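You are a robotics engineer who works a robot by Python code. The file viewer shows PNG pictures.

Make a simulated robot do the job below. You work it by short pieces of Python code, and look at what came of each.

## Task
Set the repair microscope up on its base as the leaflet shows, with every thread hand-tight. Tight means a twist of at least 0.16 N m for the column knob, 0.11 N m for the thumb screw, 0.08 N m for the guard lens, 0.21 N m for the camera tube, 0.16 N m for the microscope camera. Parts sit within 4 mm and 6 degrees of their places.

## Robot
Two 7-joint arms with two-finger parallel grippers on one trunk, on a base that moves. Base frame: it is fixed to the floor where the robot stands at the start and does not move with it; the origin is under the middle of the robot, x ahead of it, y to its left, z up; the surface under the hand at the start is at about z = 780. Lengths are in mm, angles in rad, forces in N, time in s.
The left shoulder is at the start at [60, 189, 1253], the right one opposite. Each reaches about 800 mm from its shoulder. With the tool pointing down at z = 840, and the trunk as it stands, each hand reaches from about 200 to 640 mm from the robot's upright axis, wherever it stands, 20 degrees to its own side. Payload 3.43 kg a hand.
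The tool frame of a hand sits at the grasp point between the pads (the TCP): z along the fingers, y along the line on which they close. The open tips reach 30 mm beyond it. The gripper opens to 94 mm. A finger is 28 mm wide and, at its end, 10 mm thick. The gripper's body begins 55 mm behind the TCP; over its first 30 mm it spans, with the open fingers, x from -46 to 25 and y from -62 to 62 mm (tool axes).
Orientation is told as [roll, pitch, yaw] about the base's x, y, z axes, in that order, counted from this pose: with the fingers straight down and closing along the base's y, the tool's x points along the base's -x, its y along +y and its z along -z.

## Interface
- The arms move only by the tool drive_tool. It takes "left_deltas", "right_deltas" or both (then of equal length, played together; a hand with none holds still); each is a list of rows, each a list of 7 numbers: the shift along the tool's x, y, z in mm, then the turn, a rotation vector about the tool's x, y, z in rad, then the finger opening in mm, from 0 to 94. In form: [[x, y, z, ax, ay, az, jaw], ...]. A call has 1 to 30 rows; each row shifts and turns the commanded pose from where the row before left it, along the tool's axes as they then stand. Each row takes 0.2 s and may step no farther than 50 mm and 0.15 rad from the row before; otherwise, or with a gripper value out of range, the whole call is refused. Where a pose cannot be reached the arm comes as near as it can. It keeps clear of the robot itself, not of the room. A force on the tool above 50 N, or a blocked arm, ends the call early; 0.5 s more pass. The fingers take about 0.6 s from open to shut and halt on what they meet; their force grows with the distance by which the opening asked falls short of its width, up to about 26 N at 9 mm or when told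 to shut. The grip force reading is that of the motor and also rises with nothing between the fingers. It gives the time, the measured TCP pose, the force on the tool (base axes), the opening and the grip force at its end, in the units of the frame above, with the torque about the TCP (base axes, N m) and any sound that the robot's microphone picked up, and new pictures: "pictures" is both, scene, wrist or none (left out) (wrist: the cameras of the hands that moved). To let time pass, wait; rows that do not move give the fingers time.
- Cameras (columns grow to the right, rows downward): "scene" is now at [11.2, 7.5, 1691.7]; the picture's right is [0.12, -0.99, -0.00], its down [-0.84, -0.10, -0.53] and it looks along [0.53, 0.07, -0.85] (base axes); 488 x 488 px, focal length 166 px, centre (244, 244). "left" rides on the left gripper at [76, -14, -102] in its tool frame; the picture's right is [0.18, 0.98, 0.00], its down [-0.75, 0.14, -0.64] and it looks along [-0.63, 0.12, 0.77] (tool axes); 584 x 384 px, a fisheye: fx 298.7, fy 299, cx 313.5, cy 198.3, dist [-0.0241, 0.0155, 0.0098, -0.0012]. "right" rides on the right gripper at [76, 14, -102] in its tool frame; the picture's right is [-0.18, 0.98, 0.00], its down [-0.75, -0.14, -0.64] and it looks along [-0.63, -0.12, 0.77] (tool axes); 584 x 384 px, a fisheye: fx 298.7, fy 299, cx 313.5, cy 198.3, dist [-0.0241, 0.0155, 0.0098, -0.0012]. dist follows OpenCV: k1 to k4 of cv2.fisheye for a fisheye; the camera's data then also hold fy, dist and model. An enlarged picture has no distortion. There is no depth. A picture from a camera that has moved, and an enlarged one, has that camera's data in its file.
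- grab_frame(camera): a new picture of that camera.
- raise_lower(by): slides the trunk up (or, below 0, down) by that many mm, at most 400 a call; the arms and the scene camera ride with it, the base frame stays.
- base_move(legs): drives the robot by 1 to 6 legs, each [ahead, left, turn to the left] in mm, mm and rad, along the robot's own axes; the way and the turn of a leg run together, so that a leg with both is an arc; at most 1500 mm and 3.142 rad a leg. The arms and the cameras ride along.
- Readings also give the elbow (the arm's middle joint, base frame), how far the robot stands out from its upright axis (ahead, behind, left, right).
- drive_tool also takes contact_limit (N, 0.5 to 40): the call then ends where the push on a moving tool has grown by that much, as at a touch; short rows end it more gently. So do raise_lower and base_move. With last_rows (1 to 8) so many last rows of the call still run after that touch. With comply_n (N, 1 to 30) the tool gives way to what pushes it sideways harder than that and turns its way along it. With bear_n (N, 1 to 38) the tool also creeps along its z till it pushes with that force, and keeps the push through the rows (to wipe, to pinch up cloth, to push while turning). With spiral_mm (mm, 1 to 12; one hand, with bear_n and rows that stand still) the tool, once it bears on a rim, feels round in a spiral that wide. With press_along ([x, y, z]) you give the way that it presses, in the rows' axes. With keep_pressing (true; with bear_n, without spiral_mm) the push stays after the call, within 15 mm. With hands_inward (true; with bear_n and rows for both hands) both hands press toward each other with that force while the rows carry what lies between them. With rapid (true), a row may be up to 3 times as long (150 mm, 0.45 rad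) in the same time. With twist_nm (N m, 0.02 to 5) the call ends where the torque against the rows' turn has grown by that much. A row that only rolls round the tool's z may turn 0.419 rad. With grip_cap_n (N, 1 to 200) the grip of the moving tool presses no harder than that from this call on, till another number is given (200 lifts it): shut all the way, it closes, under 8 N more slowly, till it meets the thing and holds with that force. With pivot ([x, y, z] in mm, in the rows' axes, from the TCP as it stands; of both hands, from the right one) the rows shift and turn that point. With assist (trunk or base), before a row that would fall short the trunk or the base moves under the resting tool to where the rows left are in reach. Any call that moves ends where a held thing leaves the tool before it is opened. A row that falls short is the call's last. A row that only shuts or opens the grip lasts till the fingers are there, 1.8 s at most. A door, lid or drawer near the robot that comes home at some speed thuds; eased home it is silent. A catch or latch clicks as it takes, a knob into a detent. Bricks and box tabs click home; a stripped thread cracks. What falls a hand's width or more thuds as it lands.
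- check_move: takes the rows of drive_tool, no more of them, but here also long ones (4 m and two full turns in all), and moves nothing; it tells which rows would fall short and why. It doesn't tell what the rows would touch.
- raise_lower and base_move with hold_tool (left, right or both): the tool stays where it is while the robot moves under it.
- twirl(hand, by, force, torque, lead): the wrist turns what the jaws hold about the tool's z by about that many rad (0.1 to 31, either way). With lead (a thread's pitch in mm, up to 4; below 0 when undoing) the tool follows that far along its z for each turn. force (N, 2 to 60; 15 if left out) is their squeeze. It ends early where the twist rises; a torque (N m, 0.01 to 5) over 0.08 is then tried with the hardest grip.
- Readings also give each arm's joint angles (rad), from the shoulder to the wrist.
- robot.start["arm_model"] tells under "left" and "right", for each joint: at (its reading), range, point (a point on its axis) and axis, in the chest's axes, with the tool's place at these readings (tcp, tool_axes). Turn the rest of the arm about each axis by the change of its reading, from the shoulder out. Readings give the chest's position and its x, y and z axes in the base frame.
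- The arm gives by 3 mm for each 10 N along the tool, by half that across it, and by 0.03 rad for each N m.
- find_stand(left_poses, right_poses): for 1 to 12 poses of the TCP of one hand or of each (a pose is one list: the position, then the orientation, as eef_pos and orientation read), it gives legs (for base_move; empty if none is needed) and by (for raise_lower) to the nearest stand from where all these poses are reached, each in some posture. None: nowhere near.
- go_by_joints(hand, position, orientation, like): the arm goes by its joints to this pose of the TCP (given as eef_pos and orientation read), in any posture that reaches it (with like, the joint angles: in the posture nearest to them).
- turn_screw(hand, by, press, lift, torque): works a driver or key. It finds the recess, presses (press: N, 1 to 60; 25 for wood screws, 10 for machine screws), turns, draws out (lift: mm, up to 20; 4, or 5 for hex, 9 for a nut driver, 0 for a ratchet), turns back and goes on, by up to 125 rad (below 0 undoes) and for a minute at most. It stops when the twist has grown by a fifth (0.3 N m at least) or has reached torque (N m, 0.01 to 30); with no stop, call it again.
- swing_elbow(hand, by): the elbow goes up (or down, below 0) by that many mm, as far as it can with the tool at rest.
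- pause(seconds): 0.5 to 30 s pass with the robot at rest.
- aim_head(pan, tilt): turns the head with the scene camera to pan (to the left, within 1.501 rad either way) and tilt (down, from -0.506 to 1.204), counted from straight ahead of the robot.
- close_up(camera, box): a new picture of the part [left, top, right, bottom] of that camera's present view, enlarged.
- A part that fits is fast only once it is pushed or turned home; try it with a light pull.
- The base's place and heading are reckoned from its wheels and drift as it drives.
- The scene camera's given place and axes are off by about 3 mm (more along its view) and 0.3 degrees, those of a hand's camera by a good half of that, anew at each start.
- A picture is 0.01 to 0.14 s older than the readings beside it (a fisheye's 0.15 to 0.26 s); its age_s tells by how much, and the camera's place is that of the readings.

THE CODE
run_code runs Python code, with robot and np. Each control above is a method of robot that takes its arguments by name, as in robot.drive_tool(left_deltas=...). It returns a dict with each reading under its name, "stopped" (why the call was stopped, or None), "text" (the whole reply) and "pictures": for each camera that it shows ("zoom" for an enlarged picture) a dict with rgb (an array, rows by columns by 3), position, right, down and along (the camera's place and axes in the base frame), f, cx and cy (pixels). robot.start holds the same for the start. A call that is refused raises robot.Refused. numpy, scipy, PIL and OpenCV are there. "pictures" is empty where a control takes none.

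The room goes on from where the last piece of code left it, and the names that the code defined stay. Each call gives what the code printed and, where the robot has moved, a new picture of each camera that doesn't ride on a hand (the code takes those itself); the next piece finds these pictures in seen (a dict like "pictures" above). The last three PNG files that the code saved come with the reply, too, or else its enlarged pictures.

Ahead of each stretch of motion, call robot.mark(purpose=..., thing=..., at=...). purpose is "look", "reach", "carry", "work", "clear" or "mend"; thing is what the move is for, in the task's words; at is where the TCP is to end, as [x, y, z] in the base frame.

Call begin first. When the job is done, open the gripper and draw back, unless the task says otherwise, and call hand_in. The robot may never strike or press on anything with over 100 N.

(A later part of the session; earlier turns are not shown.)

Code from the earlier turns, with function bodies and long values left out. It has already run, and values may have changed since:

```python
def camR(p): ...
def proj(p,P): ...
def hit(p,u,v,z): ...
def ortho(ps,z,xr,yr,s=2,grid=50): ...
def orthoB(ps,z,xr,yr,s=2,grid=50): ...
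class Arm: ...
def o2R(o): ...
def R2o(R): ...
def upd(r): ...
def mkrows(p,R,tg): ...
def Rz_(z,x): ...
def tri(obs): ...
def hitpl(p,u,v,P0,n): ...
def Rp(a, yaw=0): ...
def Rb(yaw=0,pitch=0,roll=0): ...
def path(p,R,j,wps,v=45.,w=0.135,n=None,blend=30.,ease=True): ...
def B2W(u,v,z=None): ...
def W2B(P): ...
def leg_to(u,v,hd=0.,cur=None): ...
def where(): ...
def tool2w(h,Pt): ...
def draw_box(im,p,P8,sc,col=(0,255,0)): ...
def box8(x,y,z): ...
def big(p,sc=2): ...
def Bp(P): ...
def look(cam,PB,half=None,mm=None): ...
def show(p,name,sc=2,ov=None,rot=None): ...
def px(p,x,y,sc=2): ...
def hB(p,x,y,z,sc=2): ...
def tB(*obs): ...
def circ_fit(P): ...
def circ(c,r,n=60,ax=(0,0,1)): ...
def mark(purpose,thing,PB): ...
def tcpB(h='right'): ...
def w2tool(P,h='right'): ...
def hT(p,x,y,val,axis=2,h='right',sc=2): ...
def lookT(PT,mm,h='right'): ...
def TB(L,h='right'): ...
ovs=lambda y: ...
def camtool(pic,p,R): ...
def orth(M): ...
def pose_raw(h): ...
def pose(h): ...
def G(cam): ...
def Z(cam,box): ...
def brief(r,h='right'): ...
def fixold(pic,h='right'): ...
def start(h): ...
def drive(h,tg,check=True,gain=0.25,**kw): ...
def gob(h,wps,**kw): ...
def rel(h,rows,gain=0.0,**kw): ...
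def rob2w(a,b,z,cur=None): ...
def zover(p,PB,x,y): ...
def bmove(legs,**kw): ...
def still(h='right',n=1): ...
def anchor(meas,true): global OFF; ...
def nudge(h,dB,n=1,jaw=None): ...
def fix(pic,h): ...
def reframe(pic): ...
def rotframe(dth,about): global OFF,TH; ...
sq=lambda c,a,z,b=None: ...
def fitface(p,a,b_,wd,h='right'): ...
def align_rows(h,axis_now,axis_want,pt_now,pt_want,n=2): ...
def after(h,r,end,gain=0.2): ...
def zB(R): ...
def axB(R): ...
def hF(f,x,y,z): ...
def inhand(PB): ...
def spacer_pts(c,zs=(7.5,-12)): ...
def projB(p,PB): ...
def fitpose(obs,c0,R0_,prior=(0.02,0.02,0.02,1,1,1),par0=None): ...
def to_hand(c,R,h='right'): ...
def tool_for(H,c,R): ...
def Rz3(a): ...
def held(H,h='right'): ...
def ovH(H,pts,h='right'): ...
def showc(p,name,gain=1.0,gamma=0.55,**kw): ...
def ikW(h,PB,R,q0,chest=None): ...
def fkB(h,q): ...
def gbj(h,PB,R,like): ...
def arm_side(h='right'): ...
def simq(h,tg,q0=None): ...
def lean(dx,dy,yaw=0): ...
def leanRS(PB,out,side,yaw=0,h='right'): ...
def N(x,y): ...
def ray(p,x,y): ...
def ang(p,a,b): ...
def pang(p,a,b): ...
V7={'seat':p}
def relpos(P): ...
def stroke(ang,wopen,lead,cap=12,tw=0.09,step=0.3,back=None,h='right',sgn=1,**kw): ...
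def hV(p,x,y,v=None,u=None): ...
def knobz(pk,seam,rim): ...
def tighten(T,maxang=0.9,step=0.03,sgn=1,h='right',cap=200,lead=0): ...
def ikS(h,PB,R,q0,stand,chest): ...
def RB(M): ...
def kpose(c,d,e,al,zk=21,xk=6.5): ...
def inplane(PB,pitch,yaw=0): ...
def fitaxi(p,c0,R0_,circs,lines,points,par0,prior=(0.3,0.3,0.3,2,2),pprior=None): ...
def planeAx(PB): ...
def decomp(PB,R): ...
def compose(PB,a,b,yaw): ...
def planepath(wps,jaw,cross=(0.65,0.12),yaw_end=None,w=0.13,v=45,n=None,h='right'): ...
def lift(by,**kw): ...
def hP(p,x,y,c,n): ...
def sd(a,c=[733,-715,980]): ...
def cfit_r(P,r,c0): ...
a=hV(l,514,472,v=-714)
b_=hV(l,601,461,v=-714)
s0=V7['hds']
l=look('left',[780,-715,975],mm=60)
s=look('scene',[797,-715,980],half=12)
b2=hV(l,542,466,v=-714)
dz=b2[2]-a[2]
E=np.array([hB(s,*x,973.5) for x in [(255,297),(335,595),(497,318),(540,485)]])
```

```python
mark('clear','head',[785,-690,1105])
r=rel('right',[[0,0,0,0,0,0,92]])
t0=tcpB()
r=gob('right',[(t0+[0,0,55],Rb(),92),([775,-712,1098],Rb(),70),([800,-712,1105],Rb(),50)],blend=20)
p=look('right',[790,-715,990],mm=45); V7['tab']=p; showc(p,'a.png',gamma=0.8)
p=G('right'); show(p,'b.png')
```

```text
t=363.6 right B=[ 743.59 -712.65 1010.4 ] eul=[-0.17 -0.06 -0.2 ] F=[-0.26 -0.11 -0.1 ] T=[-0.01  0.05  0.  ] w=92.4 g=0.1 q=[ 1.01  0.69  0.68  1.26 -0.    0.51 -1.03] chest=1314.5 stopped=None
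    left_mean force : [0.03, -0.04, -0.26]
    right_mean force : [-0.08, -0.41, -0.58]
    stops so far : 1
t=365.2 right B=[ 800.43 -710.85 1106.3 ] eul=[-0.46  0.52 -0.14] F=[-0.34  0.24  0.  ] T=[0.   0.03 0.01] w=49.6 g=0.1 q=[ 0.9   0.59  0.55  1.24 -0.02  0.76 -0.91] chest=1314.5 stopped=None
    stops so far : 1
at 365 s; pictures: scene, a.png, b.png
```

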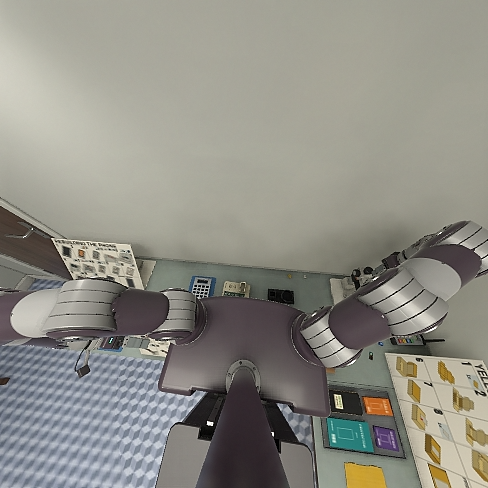

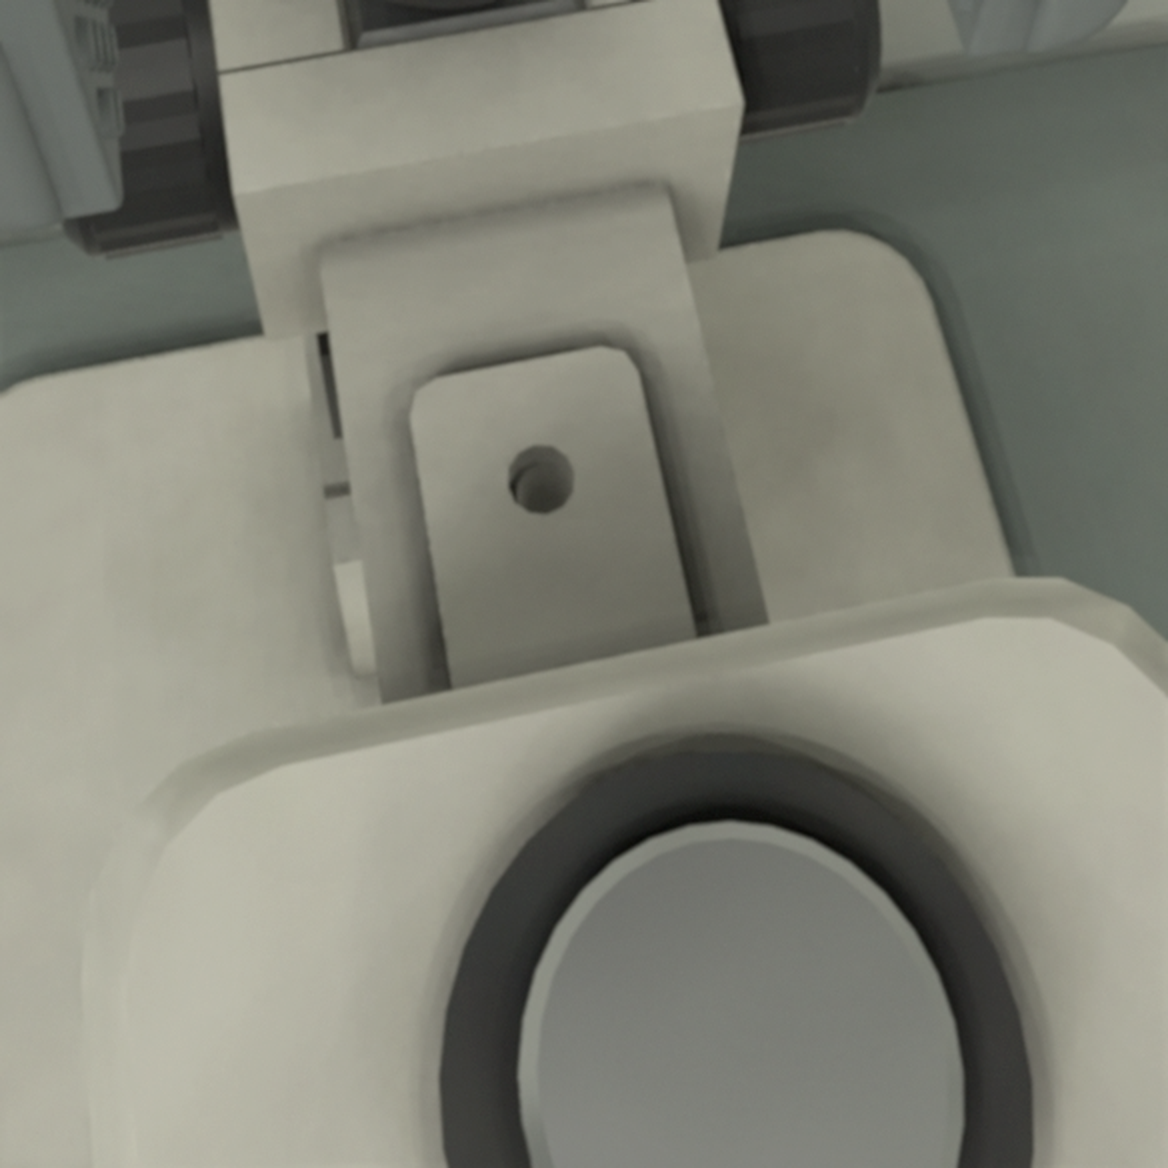

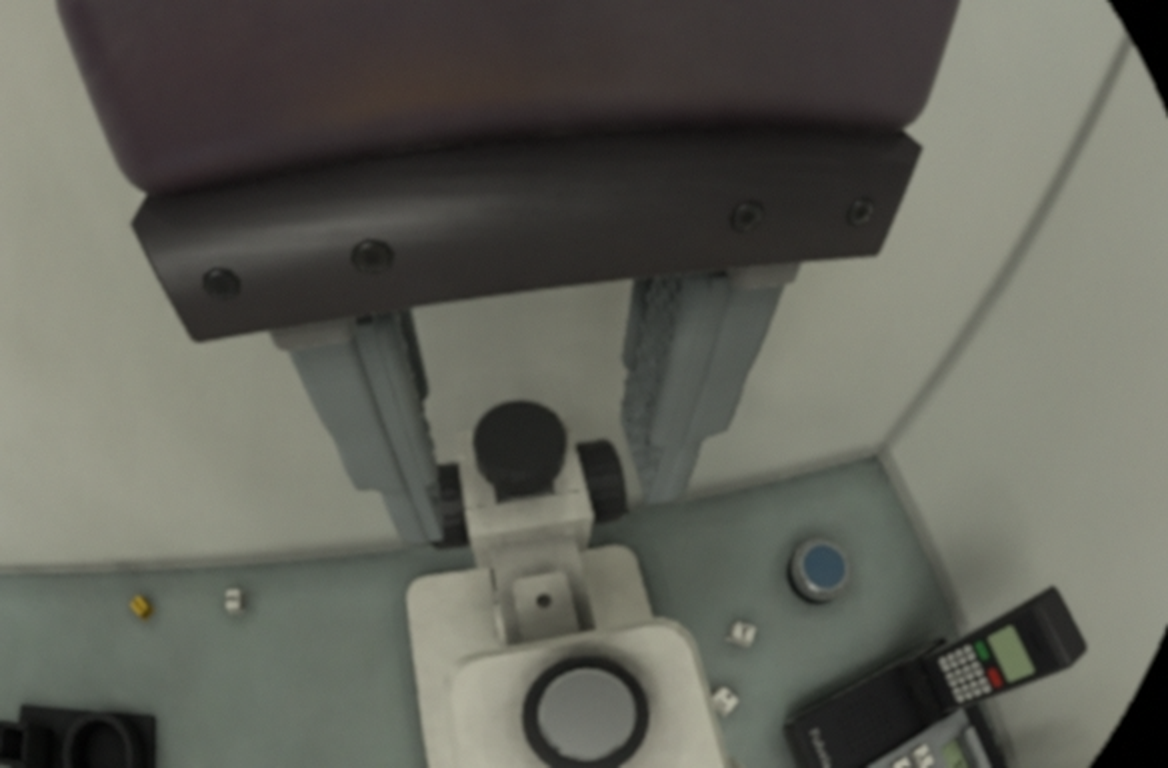

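```python
p=V7['tab']
Bk=np.array([hB(p,*a,991.3) for a in [(235,195),(745,102)]]); print('block',Bk,np.linalg.norm(Bk[0]-Bk[1]))
E=np.array([hB(p,*a,973.5) for a in [(322,265),(383,703),(668,192),(768,622)]]); print(E,E[:,1].mean())
print('tab hole',hB(p,541,479,978.5),hB(p,509,482,978.5),hB(p,574,476,978.5),'tab',[np.round(hB(p,*a,978.5),1) for a in [(411,415),(451,686),(640,375),(696,636)]])
for z in (1030,1033): print('rear',[np.round(hB(p,*a,z),1) for a in [(383,703),(768,622)]])
for z in (1046,1048,1050): print(z,circ_fit([hB(p,*a,z) for a in [(518,1070),(540,950),(600,872),(730,820),(850,862),(935,960),(965,1090)]]))
V7['lens4']=look('right',[828,-940,790],mm=50)
```

```text
block [[ 824.46 -689.48  991.3 ]
 [ 824.85 -739.58  991.3 ]] 50.10899488623445
[[ 823.51 -696.61  973.5 ]
 [ 782.08 -696.67  973.5 ]
 [ 824.67 -732.73  973.5 ]
 [ 782.33 -732.55  973.5 ]] -714.6416357793114
tab hole [ 797.22 -714.05  978.5 ] [ 797.5  -711.06  978.5 ] [ 796.92 -717.14  978.5 ] tab [array([ 805.3, -703. ,  978.5]), array([ 781.1, -702.8,  978.5]), array([ 805. , -725.2,  978.5]), array([ 781.2, -725.2,  978.5])]
rear [array([ 768.6, -697. , 1030. ]), array([ 768.8, -724.3, 1030. ])]
rear [array([ 767.9, -697. , 1033. ]), array([ 768. , -723.8, 1033. ])]
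1046 (array([ 741.79, -714.4 ]), np.float64(12.836618707411096), np.float64(0.12771571209808208))
1048 (array([ 741.6, -714.2]), np.float64(12.678812401323757), np.float64(0.12614564563495279))
1050 (array([ 741.4, -714. ]), np.float64(12.521006095232464), np.float64(0.12457557918782669))
at 365 s; pictures: 974_zoom.png
```

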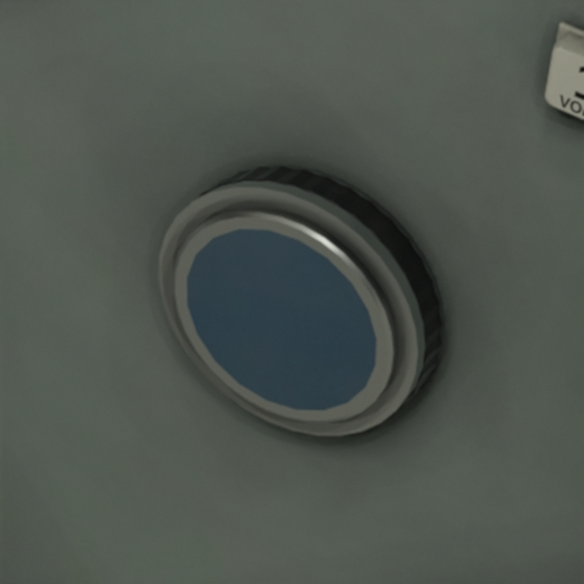

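```python
anchor((849.65,-714.5),(848,-715))
TSH=np.array([795.6,-714.7,978.5]); PORT=np.array([740,-714.7,1047.])
mark('reach','thumb screw',[462,-323,853])
fin,hd=relpos([462-235,-323+153,930])
r=gob('right',[([790,-620,1112],Rb(),45),([720,-420,1010],Rb(hd),40),(fin,Rb(hd),36)],blend=50)
r=bmove([leg_to(235,-153)]); print(tcpB())
p=look('right',[456,-323,820],mm=35); V7['ts2']=p; showc(p,'a.png',gamma=0.8)
show(reframe(V7['ts']),'b.png')
```

```text
OFF [21.36 26.76]
t=368.9 right B=[ 689.85 -329.08  926.9 ] eul=[-0.34  0.11 -1.58] F=[ 0.16  0.69 -0.2 ] T=[ 0.04 -0.01 -0.01] w=35.8 g=0.0 q=[-0.12  0.37  1.37  1.69  0.02 -0.28  0.1 ] chest=1314.4 stopped=None
    stops so far : 1
t 371.1 stopped None robot at [ 234.64 -155.44] heading 0.26
[ 458.16 -322.09  927.8 ]
at 371 s; pictures: scene, a.png, b.png
```

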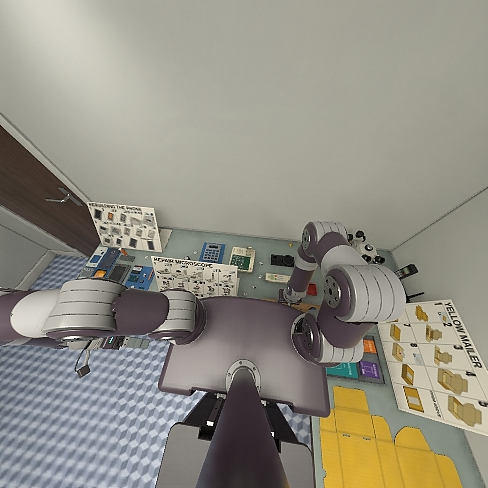

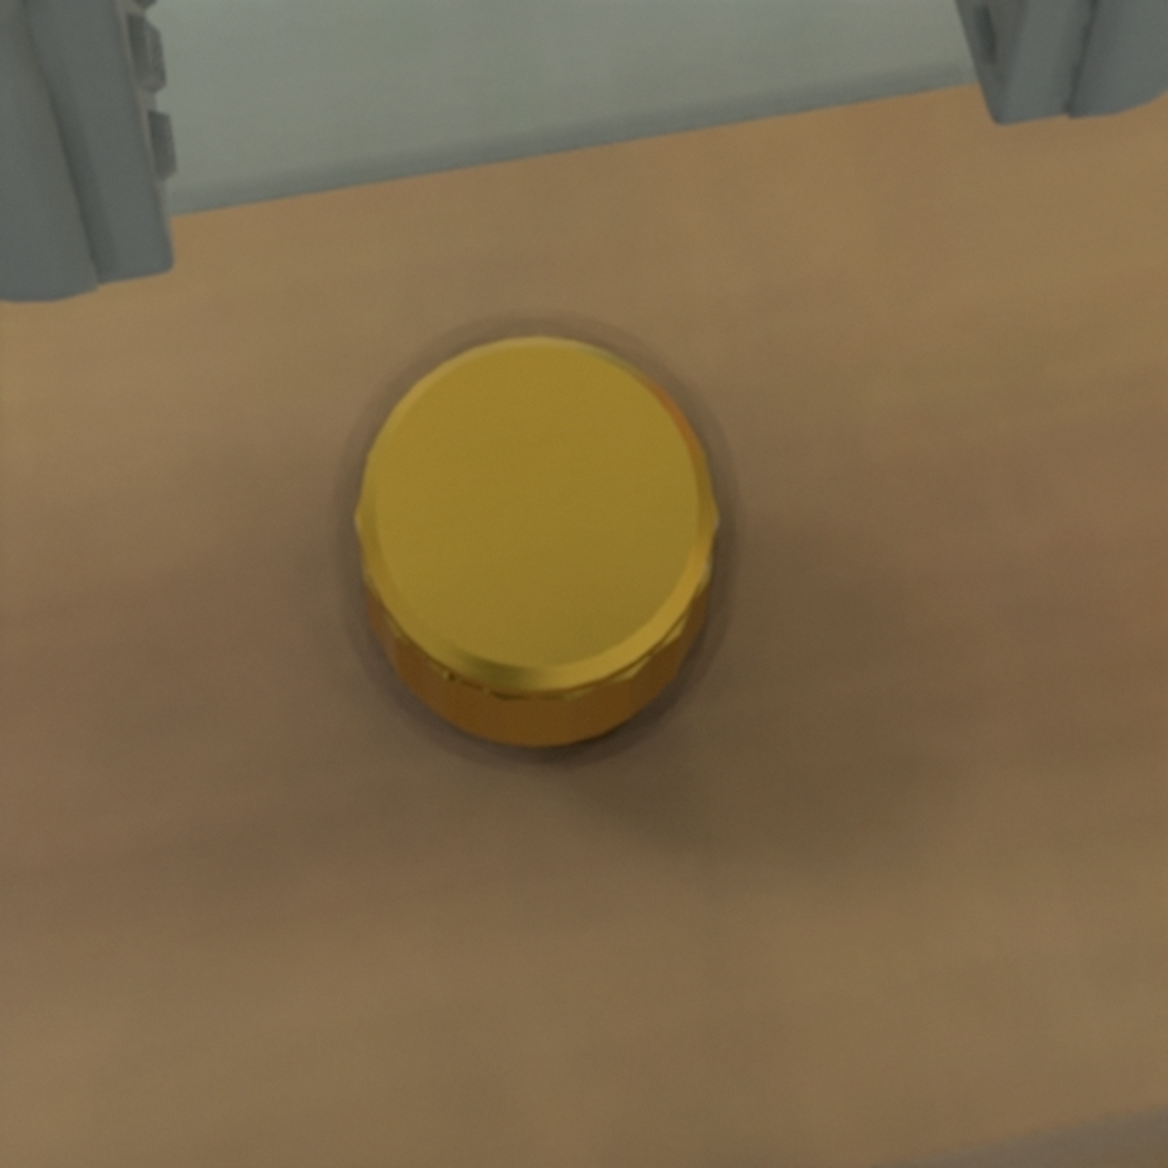

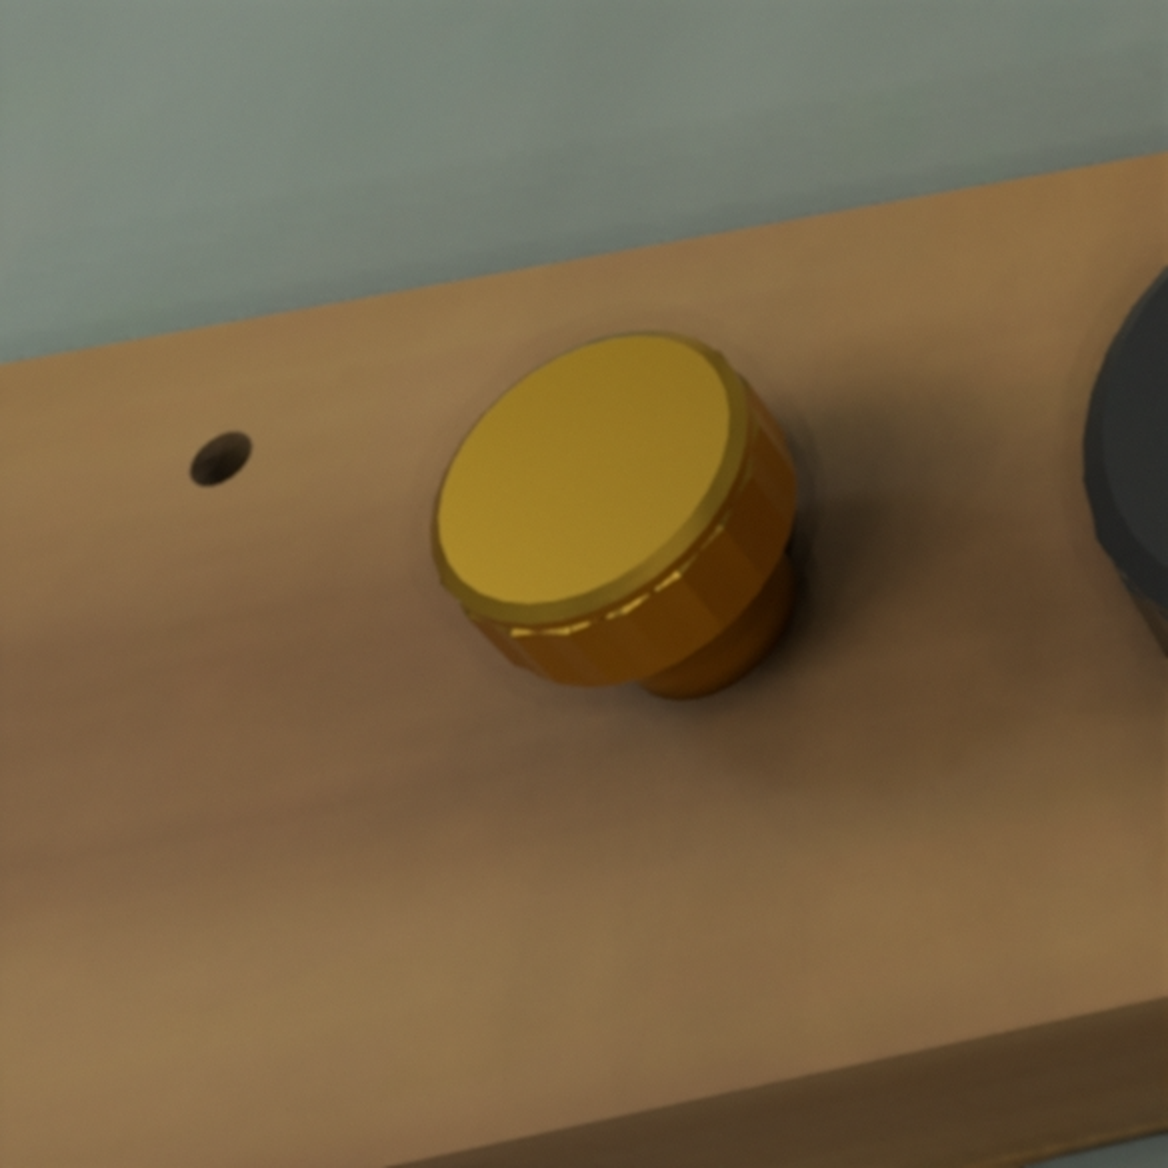

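```python
q=reframe(V7['ts'])
nb=circ_fit([hB(q,*a,806.7) for a in [(645,690),(680,699),(720,690),(760,663),(788,620),(795,590)]]); print('neck',nb)
for z in (829,831,833,835): print(z,circ_fit([hB(q,*a,z) for a in [(438,520),(470,440),(560,360),(650,335),(715,365),(729,420),(690,505),(610,580),(530,603),(465,580)]]))
for z in (818,820,822,824): print('under',z,circ_fit([hB(q,*a,z) for a in [(530,672),(590,687),(650,678),(720,635),(775,570),(796,500)]]))
for z in (831,833): print(z,circ_fit([hB(p,*a,z) for a in [(376,510),(420,390),(540,348),(655,395),(699,510),(655,620),(540,667),(420,622)]]))
```

```text
neck (array([ 454.  , -324.12]), np.float64(6.4025479111295995), np.float64(0.055211484185757165))
829 (array([ 456.02, -322.44]), np.float64(10.011497507302268), np.float64(0.47315686709322513))
831 (array([ 454.86, -323.41]), np.float64(9.909975135256069), np.float64(0.4683587829382212))
833 (array([ 453.69, -324.37]), np.float64(9.808452763235321), np.float64(0.46356069880917694))
835 (array([ 452.53, -325.34]), np.float64(9.706930391186853), np.float64(0.45876261464891854))
under 818 (array([ 455.04, -323.15]), np.float64(10.88451950906502), np.float64(0.10823441279851309))
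under 820 (array([ 453.95, -324.06]), np.float64(10.779974970531107), np.float64(0.10719483389189399))
under 822 (array([ 452.86, -324.97]), np.float64(10.675430432004589), np.float64(0.10615525499625811))
under 824 (array([ 451.77, -325.88]), np.float64(10.570885893484995), np.float64(0.10511567610367756))
831 (array([ 455.61, -321.81]), np.float64(10.208099017093023), np.float64(0.20985885446674502))
833 (array([ 454.88, -321.68]), np.float64(10.105766154839934), np.float64(0.20775508794393005))
at 371 s; pictures: none, as the robot has not moved
```

```python
r=gob('right',[([461.1,-321.7,880],Rb(),32),([461.1,-321.7,868],Rb(),32)],v=25)
p=look('right',[455,-322,832],mm=24); showc(p,'a.png',gamma=0.8,ov=[circ([455.1,-321.7,832.5],10.1),TB(circ([6,0,tcpB()[2]-832.5],10.1))]); V7['ts3']=p
```

```text
t=372.4 right B=[ 462.26 -323.22  868.6 ] eul=[-0.    0.06  0.14] F=[-0.86 -0.85  0.6 ] T=[0.02 0.02 0.01] w=32.1 g=0.1 q=[-0.1   0.63  1.41  1.42 -0.01 -0.32  0.11] chest=1314.0 stopped=None
    stops so far : 1
at 372 s; pictures: scene, a.png
```

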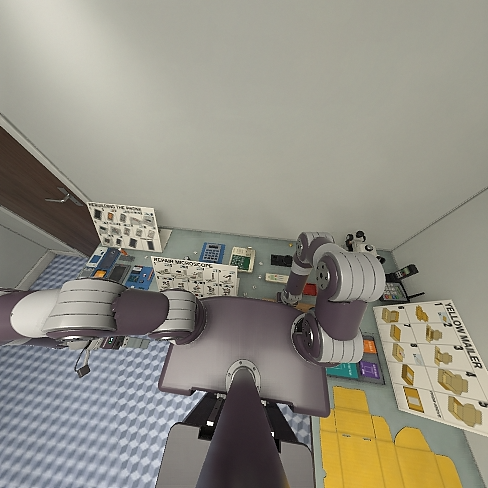

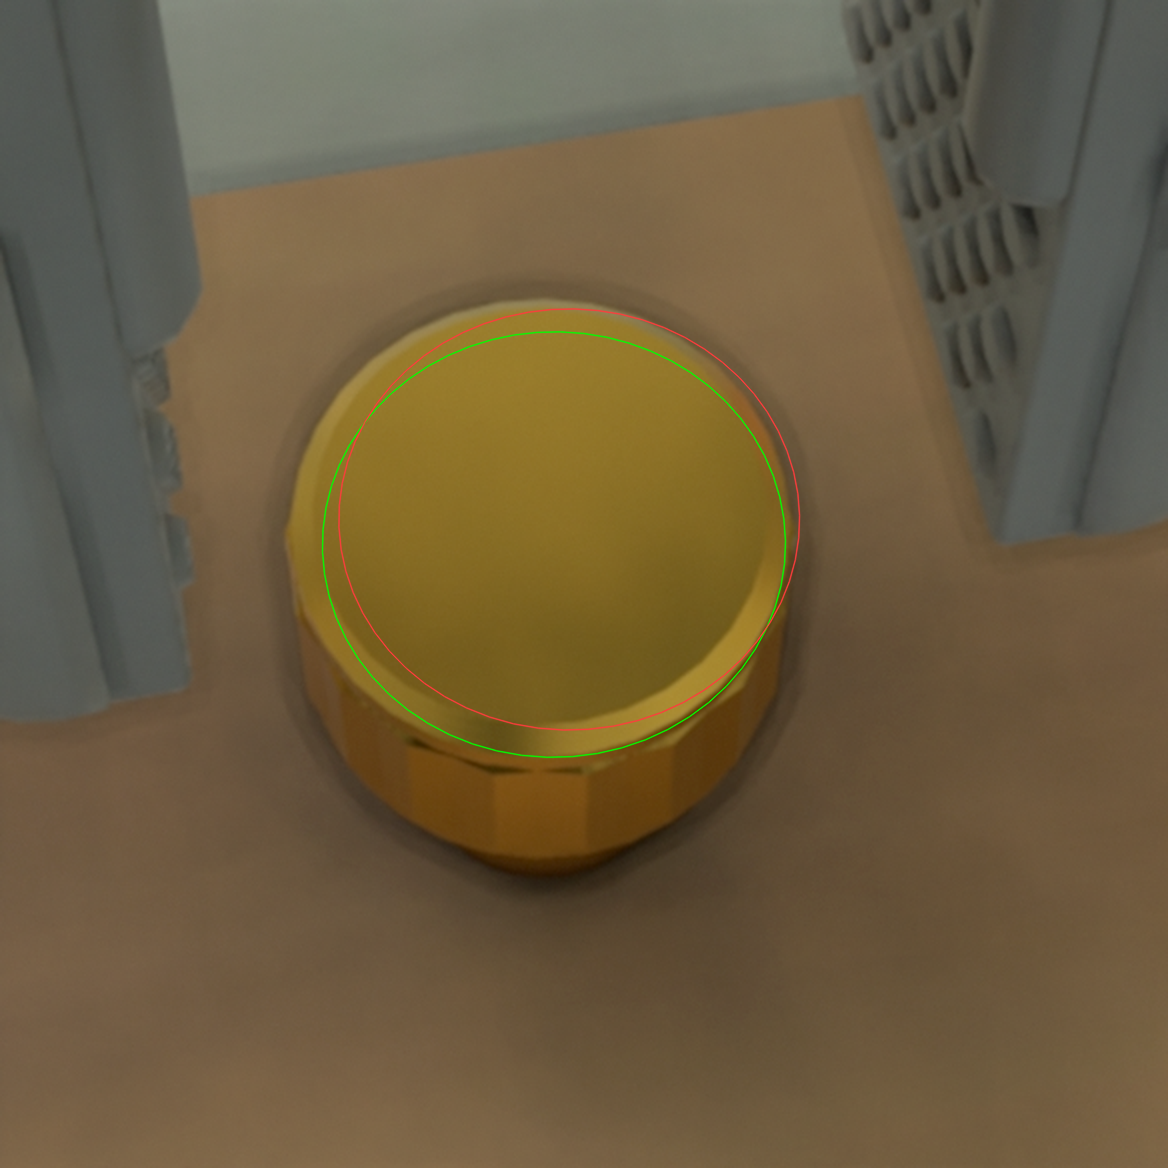

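```python
zt=tcpB()[2]-832.5
c,rr,e=circ_fit([hT(p,*a,zt) for a in [(314,520),(375,370),(540,308),(700,365),(766,520),(710,660),(550,725),(390,670)]]); print(c,rr)
r=rel('right',[[c[0]-6,c[1],8,0,0,0,30],[0,0,zt-20.3-8,0,0,0,28]])
r=rel('right',[[0,0,0,0,0,0,0]])
ZTS=tcpB()[2]; print(ZTS)
mark('carry','thumb screw',[801.6,-714.7,1030])
t0=tcpB()
fin,hd=relpos([785-456,-712+156,1125])
r=gob('right',[(t0+[0,0,45],Rb(),0),(t0+[20,-60,150],Rb(),0),(fin,Rb(hd),0)],blend=25)
p=lookT([6,0,35],24); V7['tsh']=p; showc(p,'a.png',gamma=0.8,ov=[TB(circ([6,0,ZTS-832.5],10.0)),TB(circ([6,0,ZTS-806.7],6.4)),TB(circ([6,0,ZTS-796.7],2.5))])
```

```text
[5.61 1.18] 10.014421315007336
t=373.3 right B=[ 463.68 -321.2   852.9 ] eul=[-0.06  0.06  0.14] F=[-0.21  0.29  0.7 ] T=[-0.01  0.   -0.04] w=27.7 g=0.1 q=[-0.12  0.7   1.41  1.35  0.   -0.32  0.12] chest=1314.0 stopped=None
    stops so far : 1
t=373.9 right B=[ 463.7  -321.42  852.5 ] eul=[-0.06  0.06  0.14] F=[ 0.15 -0.17 -0.8 ] T=[-0.   -0.03  0.02] w=20.5 g=25.7 q=[-0.12  0.7   1.41  1.35  0.   -0.32  0.12] chest=1314.0 stopped=None
    left_mean force : [0.08, 0.07, 0.2]
    right_mean force : [0.1, -0.24, 0.12]
    stops so far : 1
852.7497437928771
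t=377.8 right B=[ 566.56 -709.71 1124.6 ] eul=[-0.06  0.06  0.14] F=[-0.06 -0.73 -1.  ] T=[ 0.02  0.   -0.01] w=20.5 g=26.4 q=[ 0.94  0.55  0.55  1.26 -0.    0.79 -0.94] chest=1318.6 stopped=None
    stops so far : 1
at 378 s; pictures: scene, a.png
```

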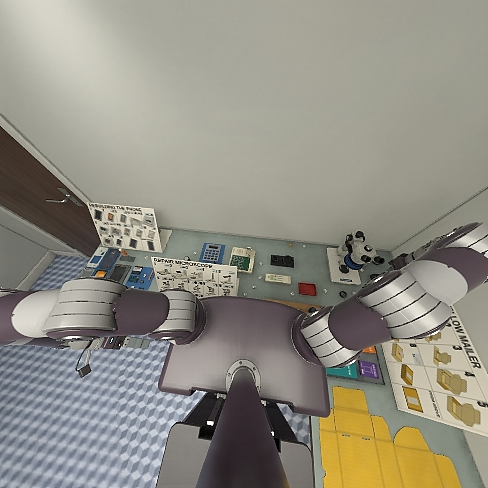

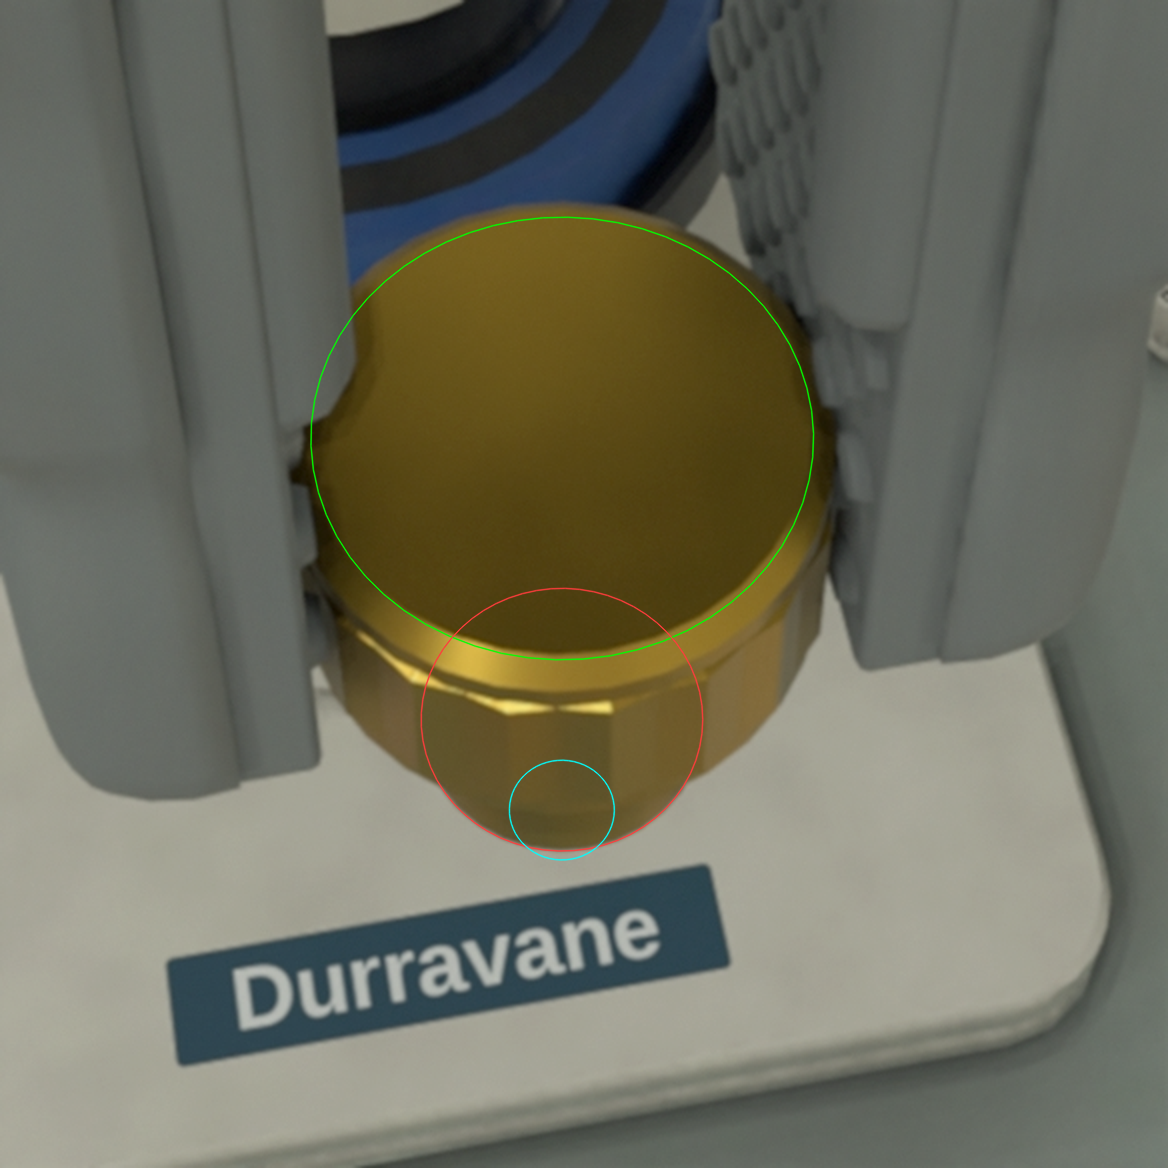

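```python
r=bmove([leg_to(456,-156)]); print(tcpB())
p=look('right',[800,-715,990],mm=50); V7['tab2']=p; showc(p,'a.png',gamma=0.8,ov=[circ(TSH,3),sq((848,-715),25,991.3),circ(PORT,12.7)])
l=look('left',tcpB()+[-6,0,-45],half=20); showc(l,'b.png',gamma=0.8)
```

```text
t 380.1 stopped None robot at [ 453.99 -154.59] heading -0.09
[ 785.31 -712.9  1124.25]
at 380 s; pictures: scene, a.png, b.png
```

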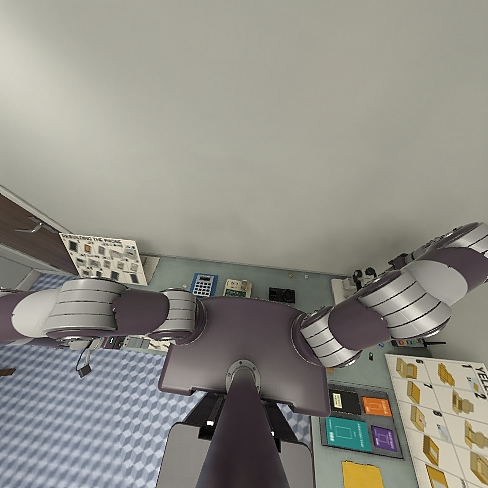

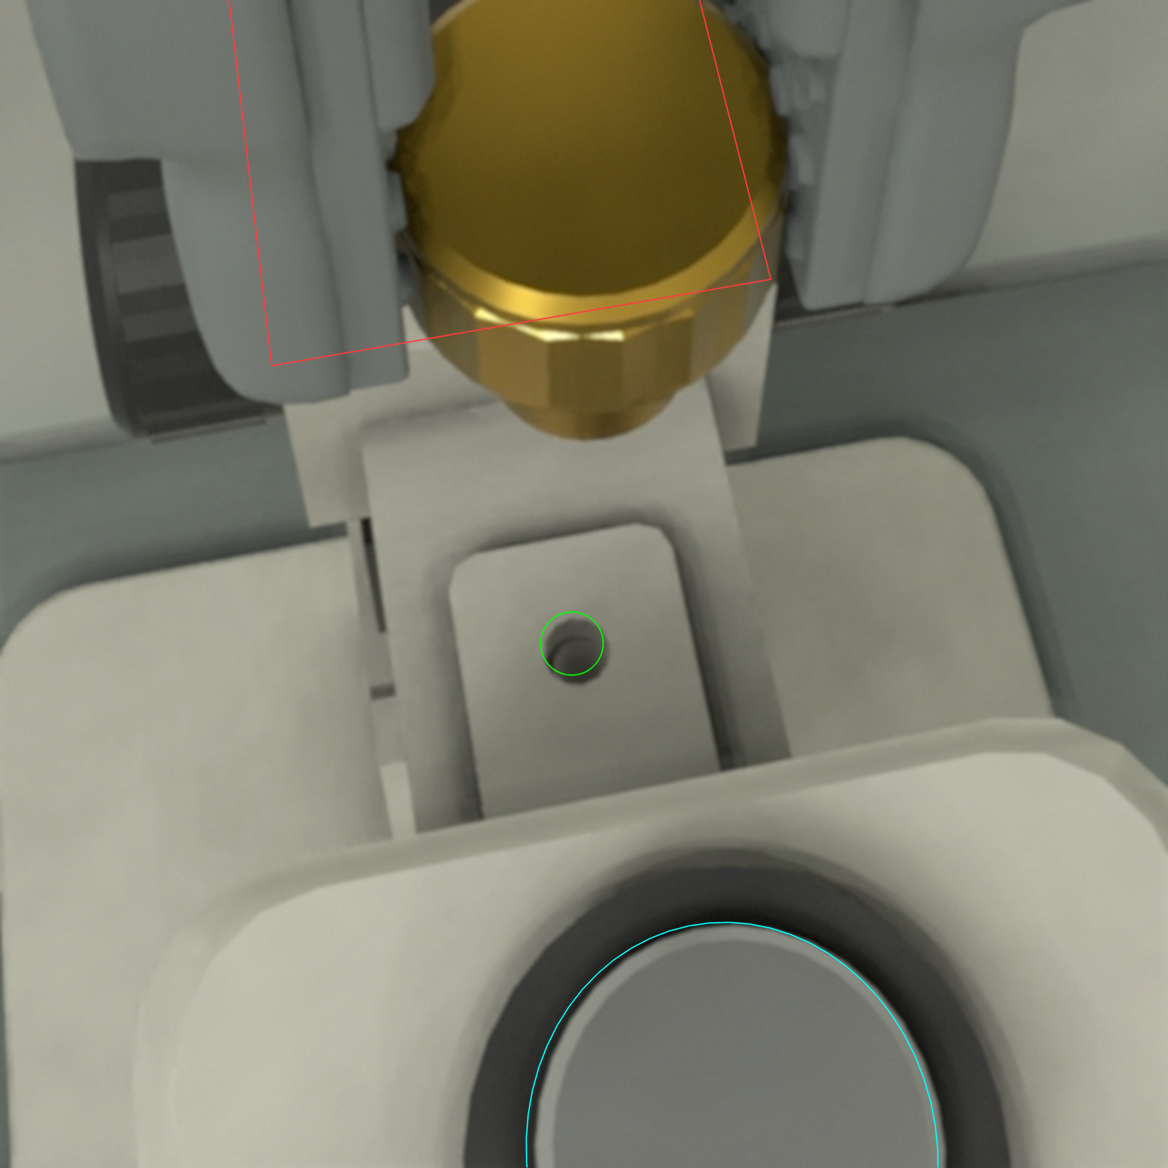

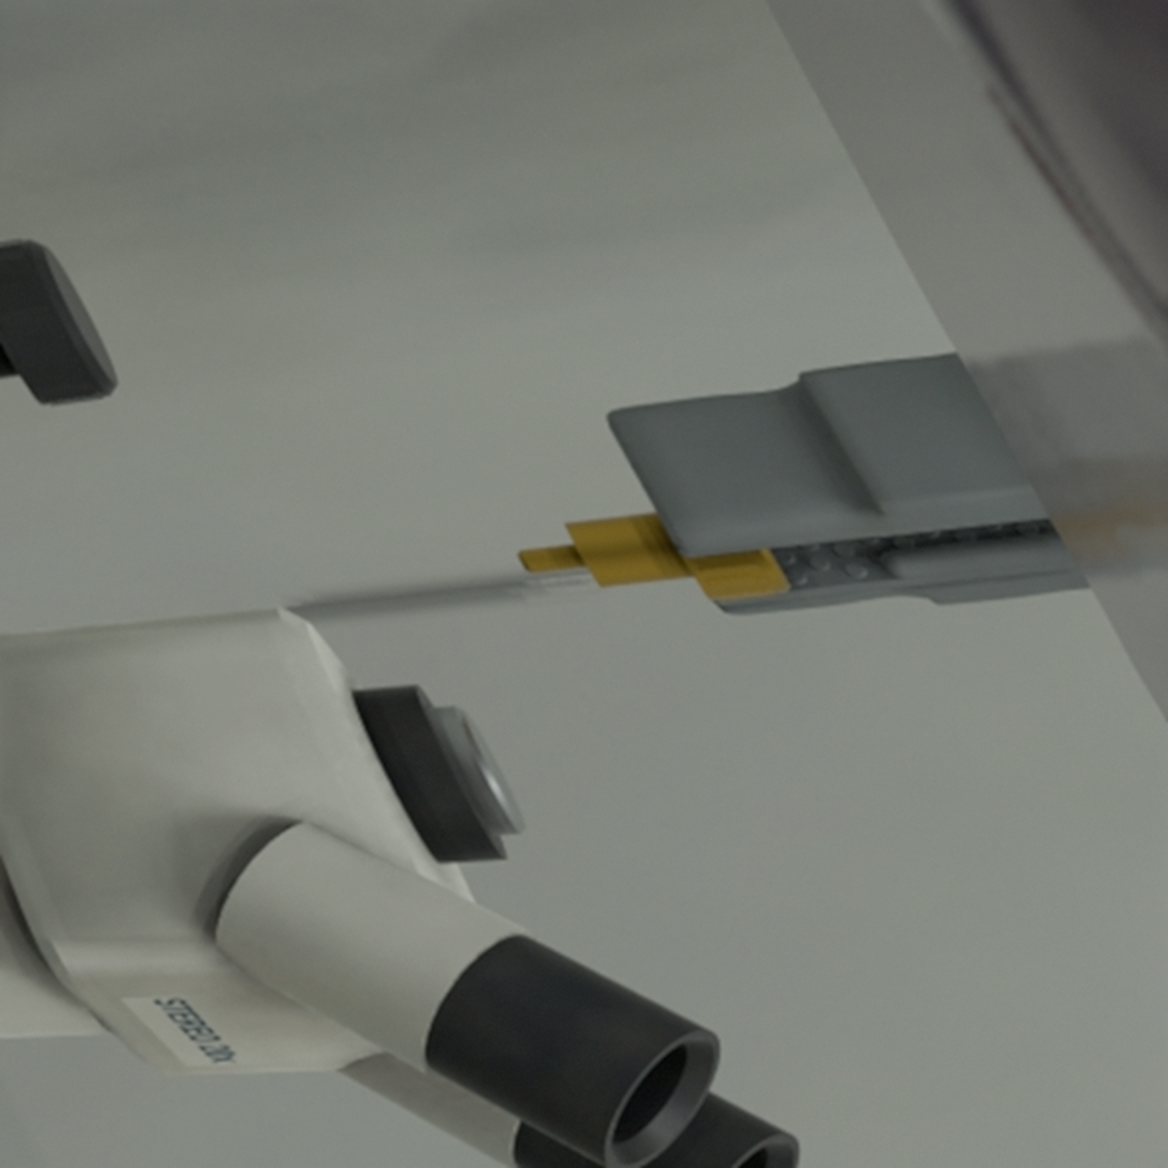

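```python
h_=hB(p,577,652,978.5); print(h_,hV(l,523,561,v=-713),hV(l,585,555,v=-713))
TSH=np.array([h_[0],h_[1]-0.25,978.5]); XO=5.8
def tspose(yaw,z): 
    R=Rb(yaw); return np.r_[(TSH-axB(R)@[XO,0,0])[:2],z],R
P1,R1_=tspose(0.35,1085); P2,R2_=tspose(0.70,1060); P3,R3_=tspose(0.70,1040)
r=gob('right',[(P1,R1_,0),(P2,R2_,0),(P3,R3_,0)],v=22,blend=10)
p=look('right',TSH+[0,0,10],mm=35); V7['tab3']=p
showc(p,'a.png',gamma=0.8,ov=[circ(TSH,3),TB(circ([XO,0,ZTS-832.5],10.0)),TB(circ([XO,0,ZTS-806.7],6.4)),[[768.5-1.6-0.8,-690,1031],[768.5-1.6-0.8,-740,1031]]])
l=look('left',TSH+[0,0,15],half=18); showc(l,'b.png',gamma=0.8)
```

```text
[ 794.7  -715.03  978.5 ] [ 780.27 -713.   1074.87] [ 780.   -713.   1084.15]
t=382.2 right B=[ 799.02 -711.55 1038.6 ] eul=[-0.11  0.06 39.79] F=[-0.25  0.74 -1.1 ] T=[-0.   -0.01  0.01] w=20.5 g=26.1 q=[ 0.92  0.76  0.58  1.15 -0.    0.65 -1.61] chest=1318.8 stopped=None
    stops so far : 1
at 382 s; pictures: scene, a.png, b.png
```

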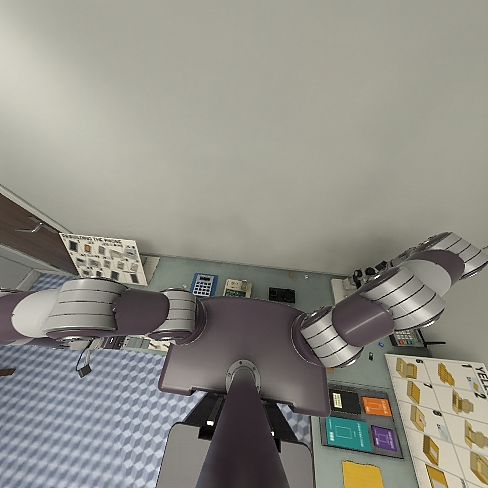

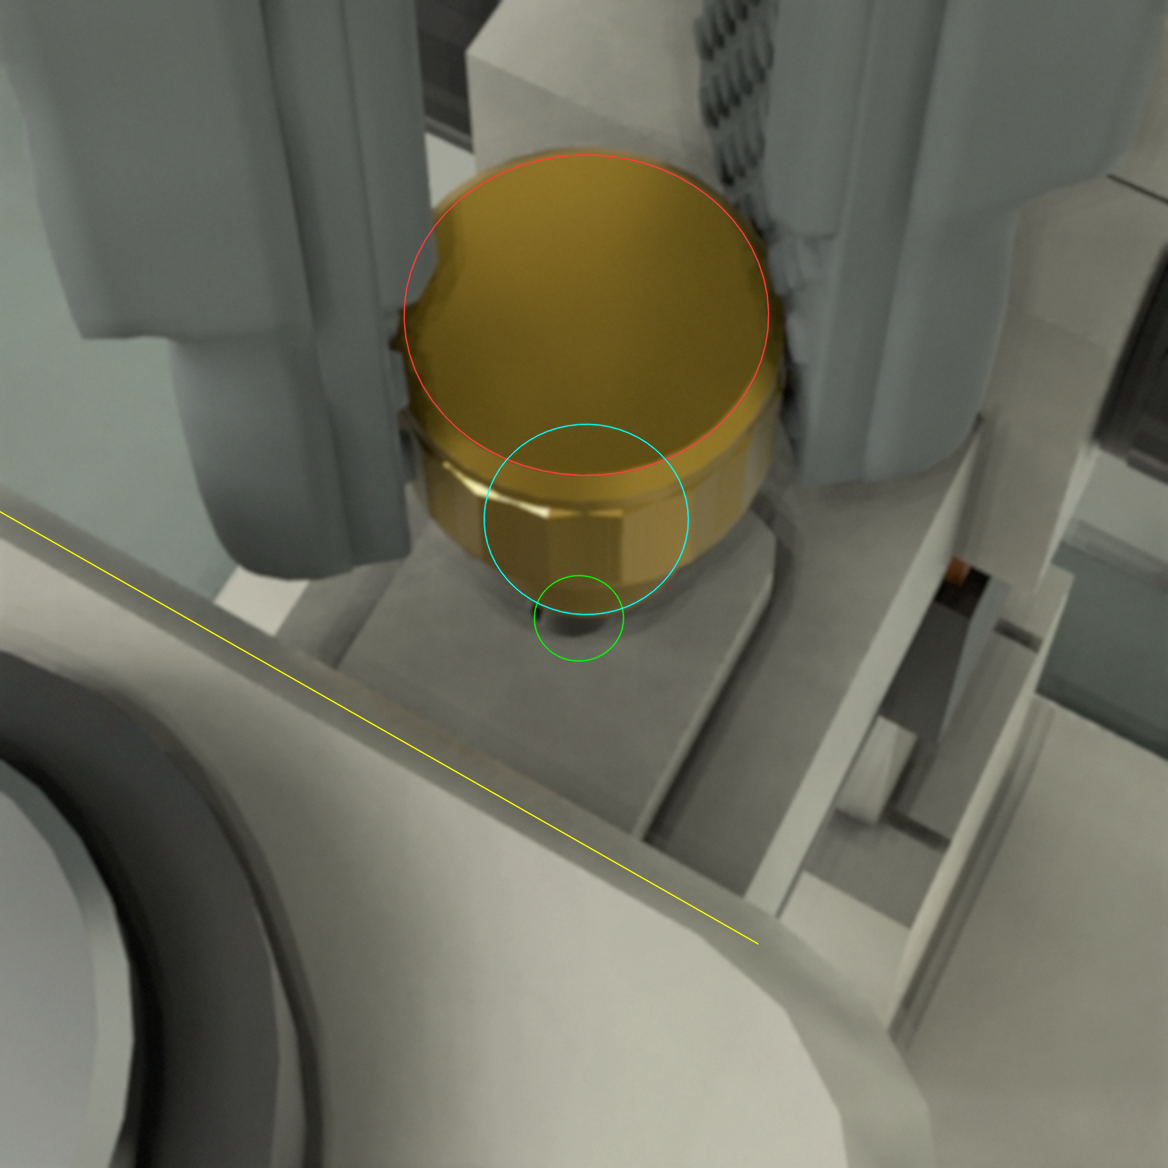

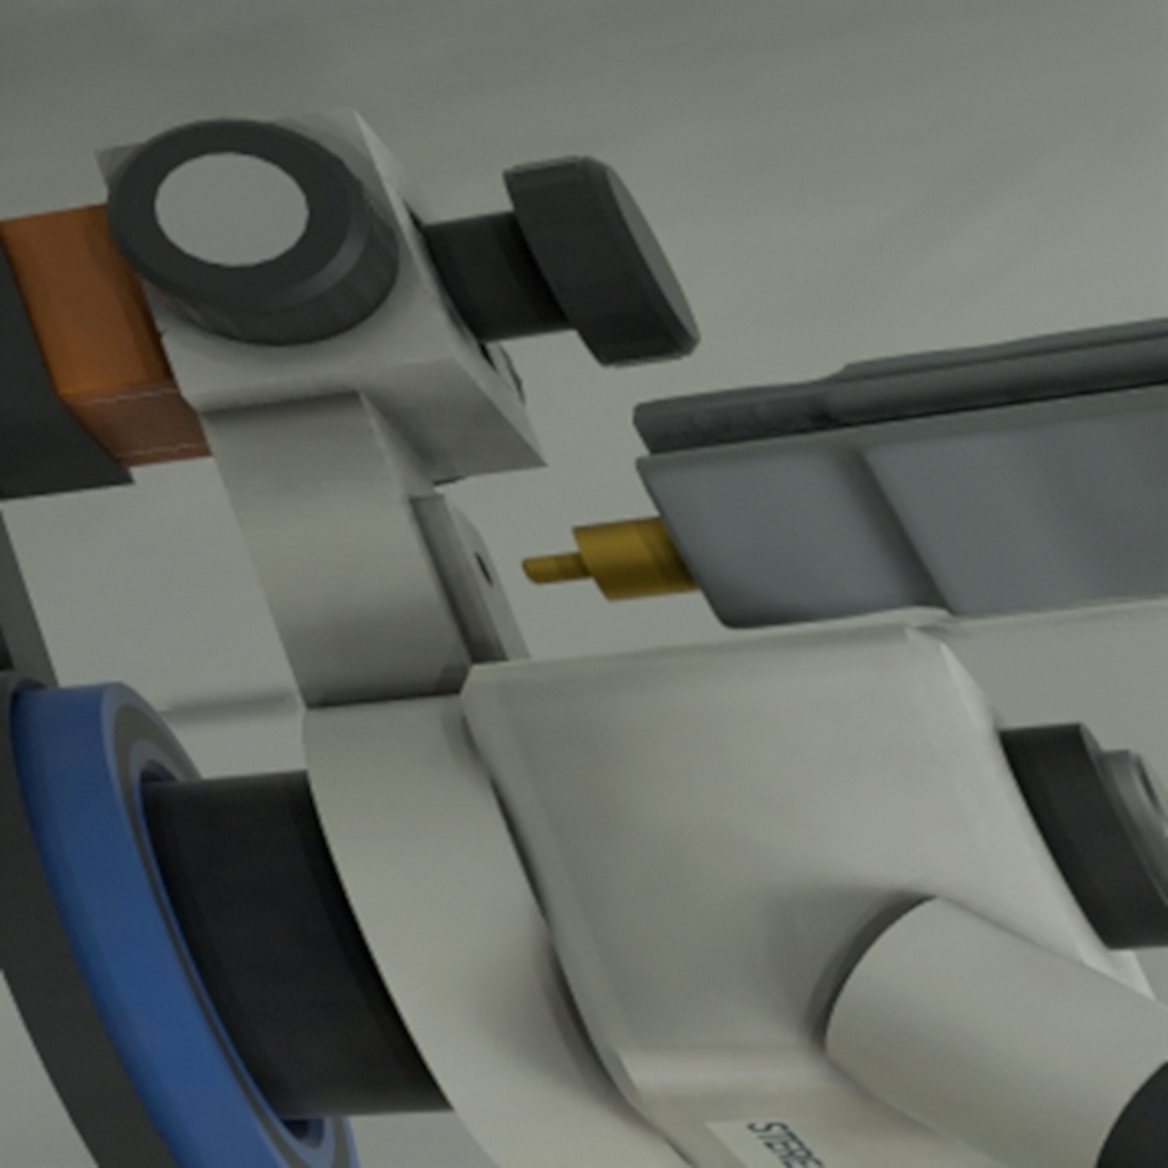

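```python
r=rel('right',[[-1.5,0.2,2,0,0,0,0],[0,0,2,0,0,0,0]]+[[0,0,1.5,0,0,0,0]]*9,contact_limit=4)
p=look('right',TSH+[0,0,10],mm=35)
showc(p,'a.png',gamma=0.8,ov=[circ(TSH,3),TB(circ([XO,0,ZTS-832.5],10.0)),TB(circ([XO,0,ZTS-806.7],6.4))])
l=look('left',TSH+[0,0,15],half=18); showc(l,'b.png',gamma=0.8)
```

```text
t=384.4 right B=[ 800.32 -710.97 1028.8 ] eul=[-0.11 -0.06 39.79] F=[-1.13 -0.42 -2.2 ] T=[-0.01 -0.03  0.01] w=20.5 g=26.3 q=[ 0.91  0.78  0.58  1.14  0.    0.64 -1.61] chest=1318.8 stopped=stopped in row 8 (right hand): the force on the tool changed by as much as was asked; the commanded pose now lies on the row's line, as far along as the tool got
    stops so far : 1
at 384 s; pictures: scene, a.png, b.png
```

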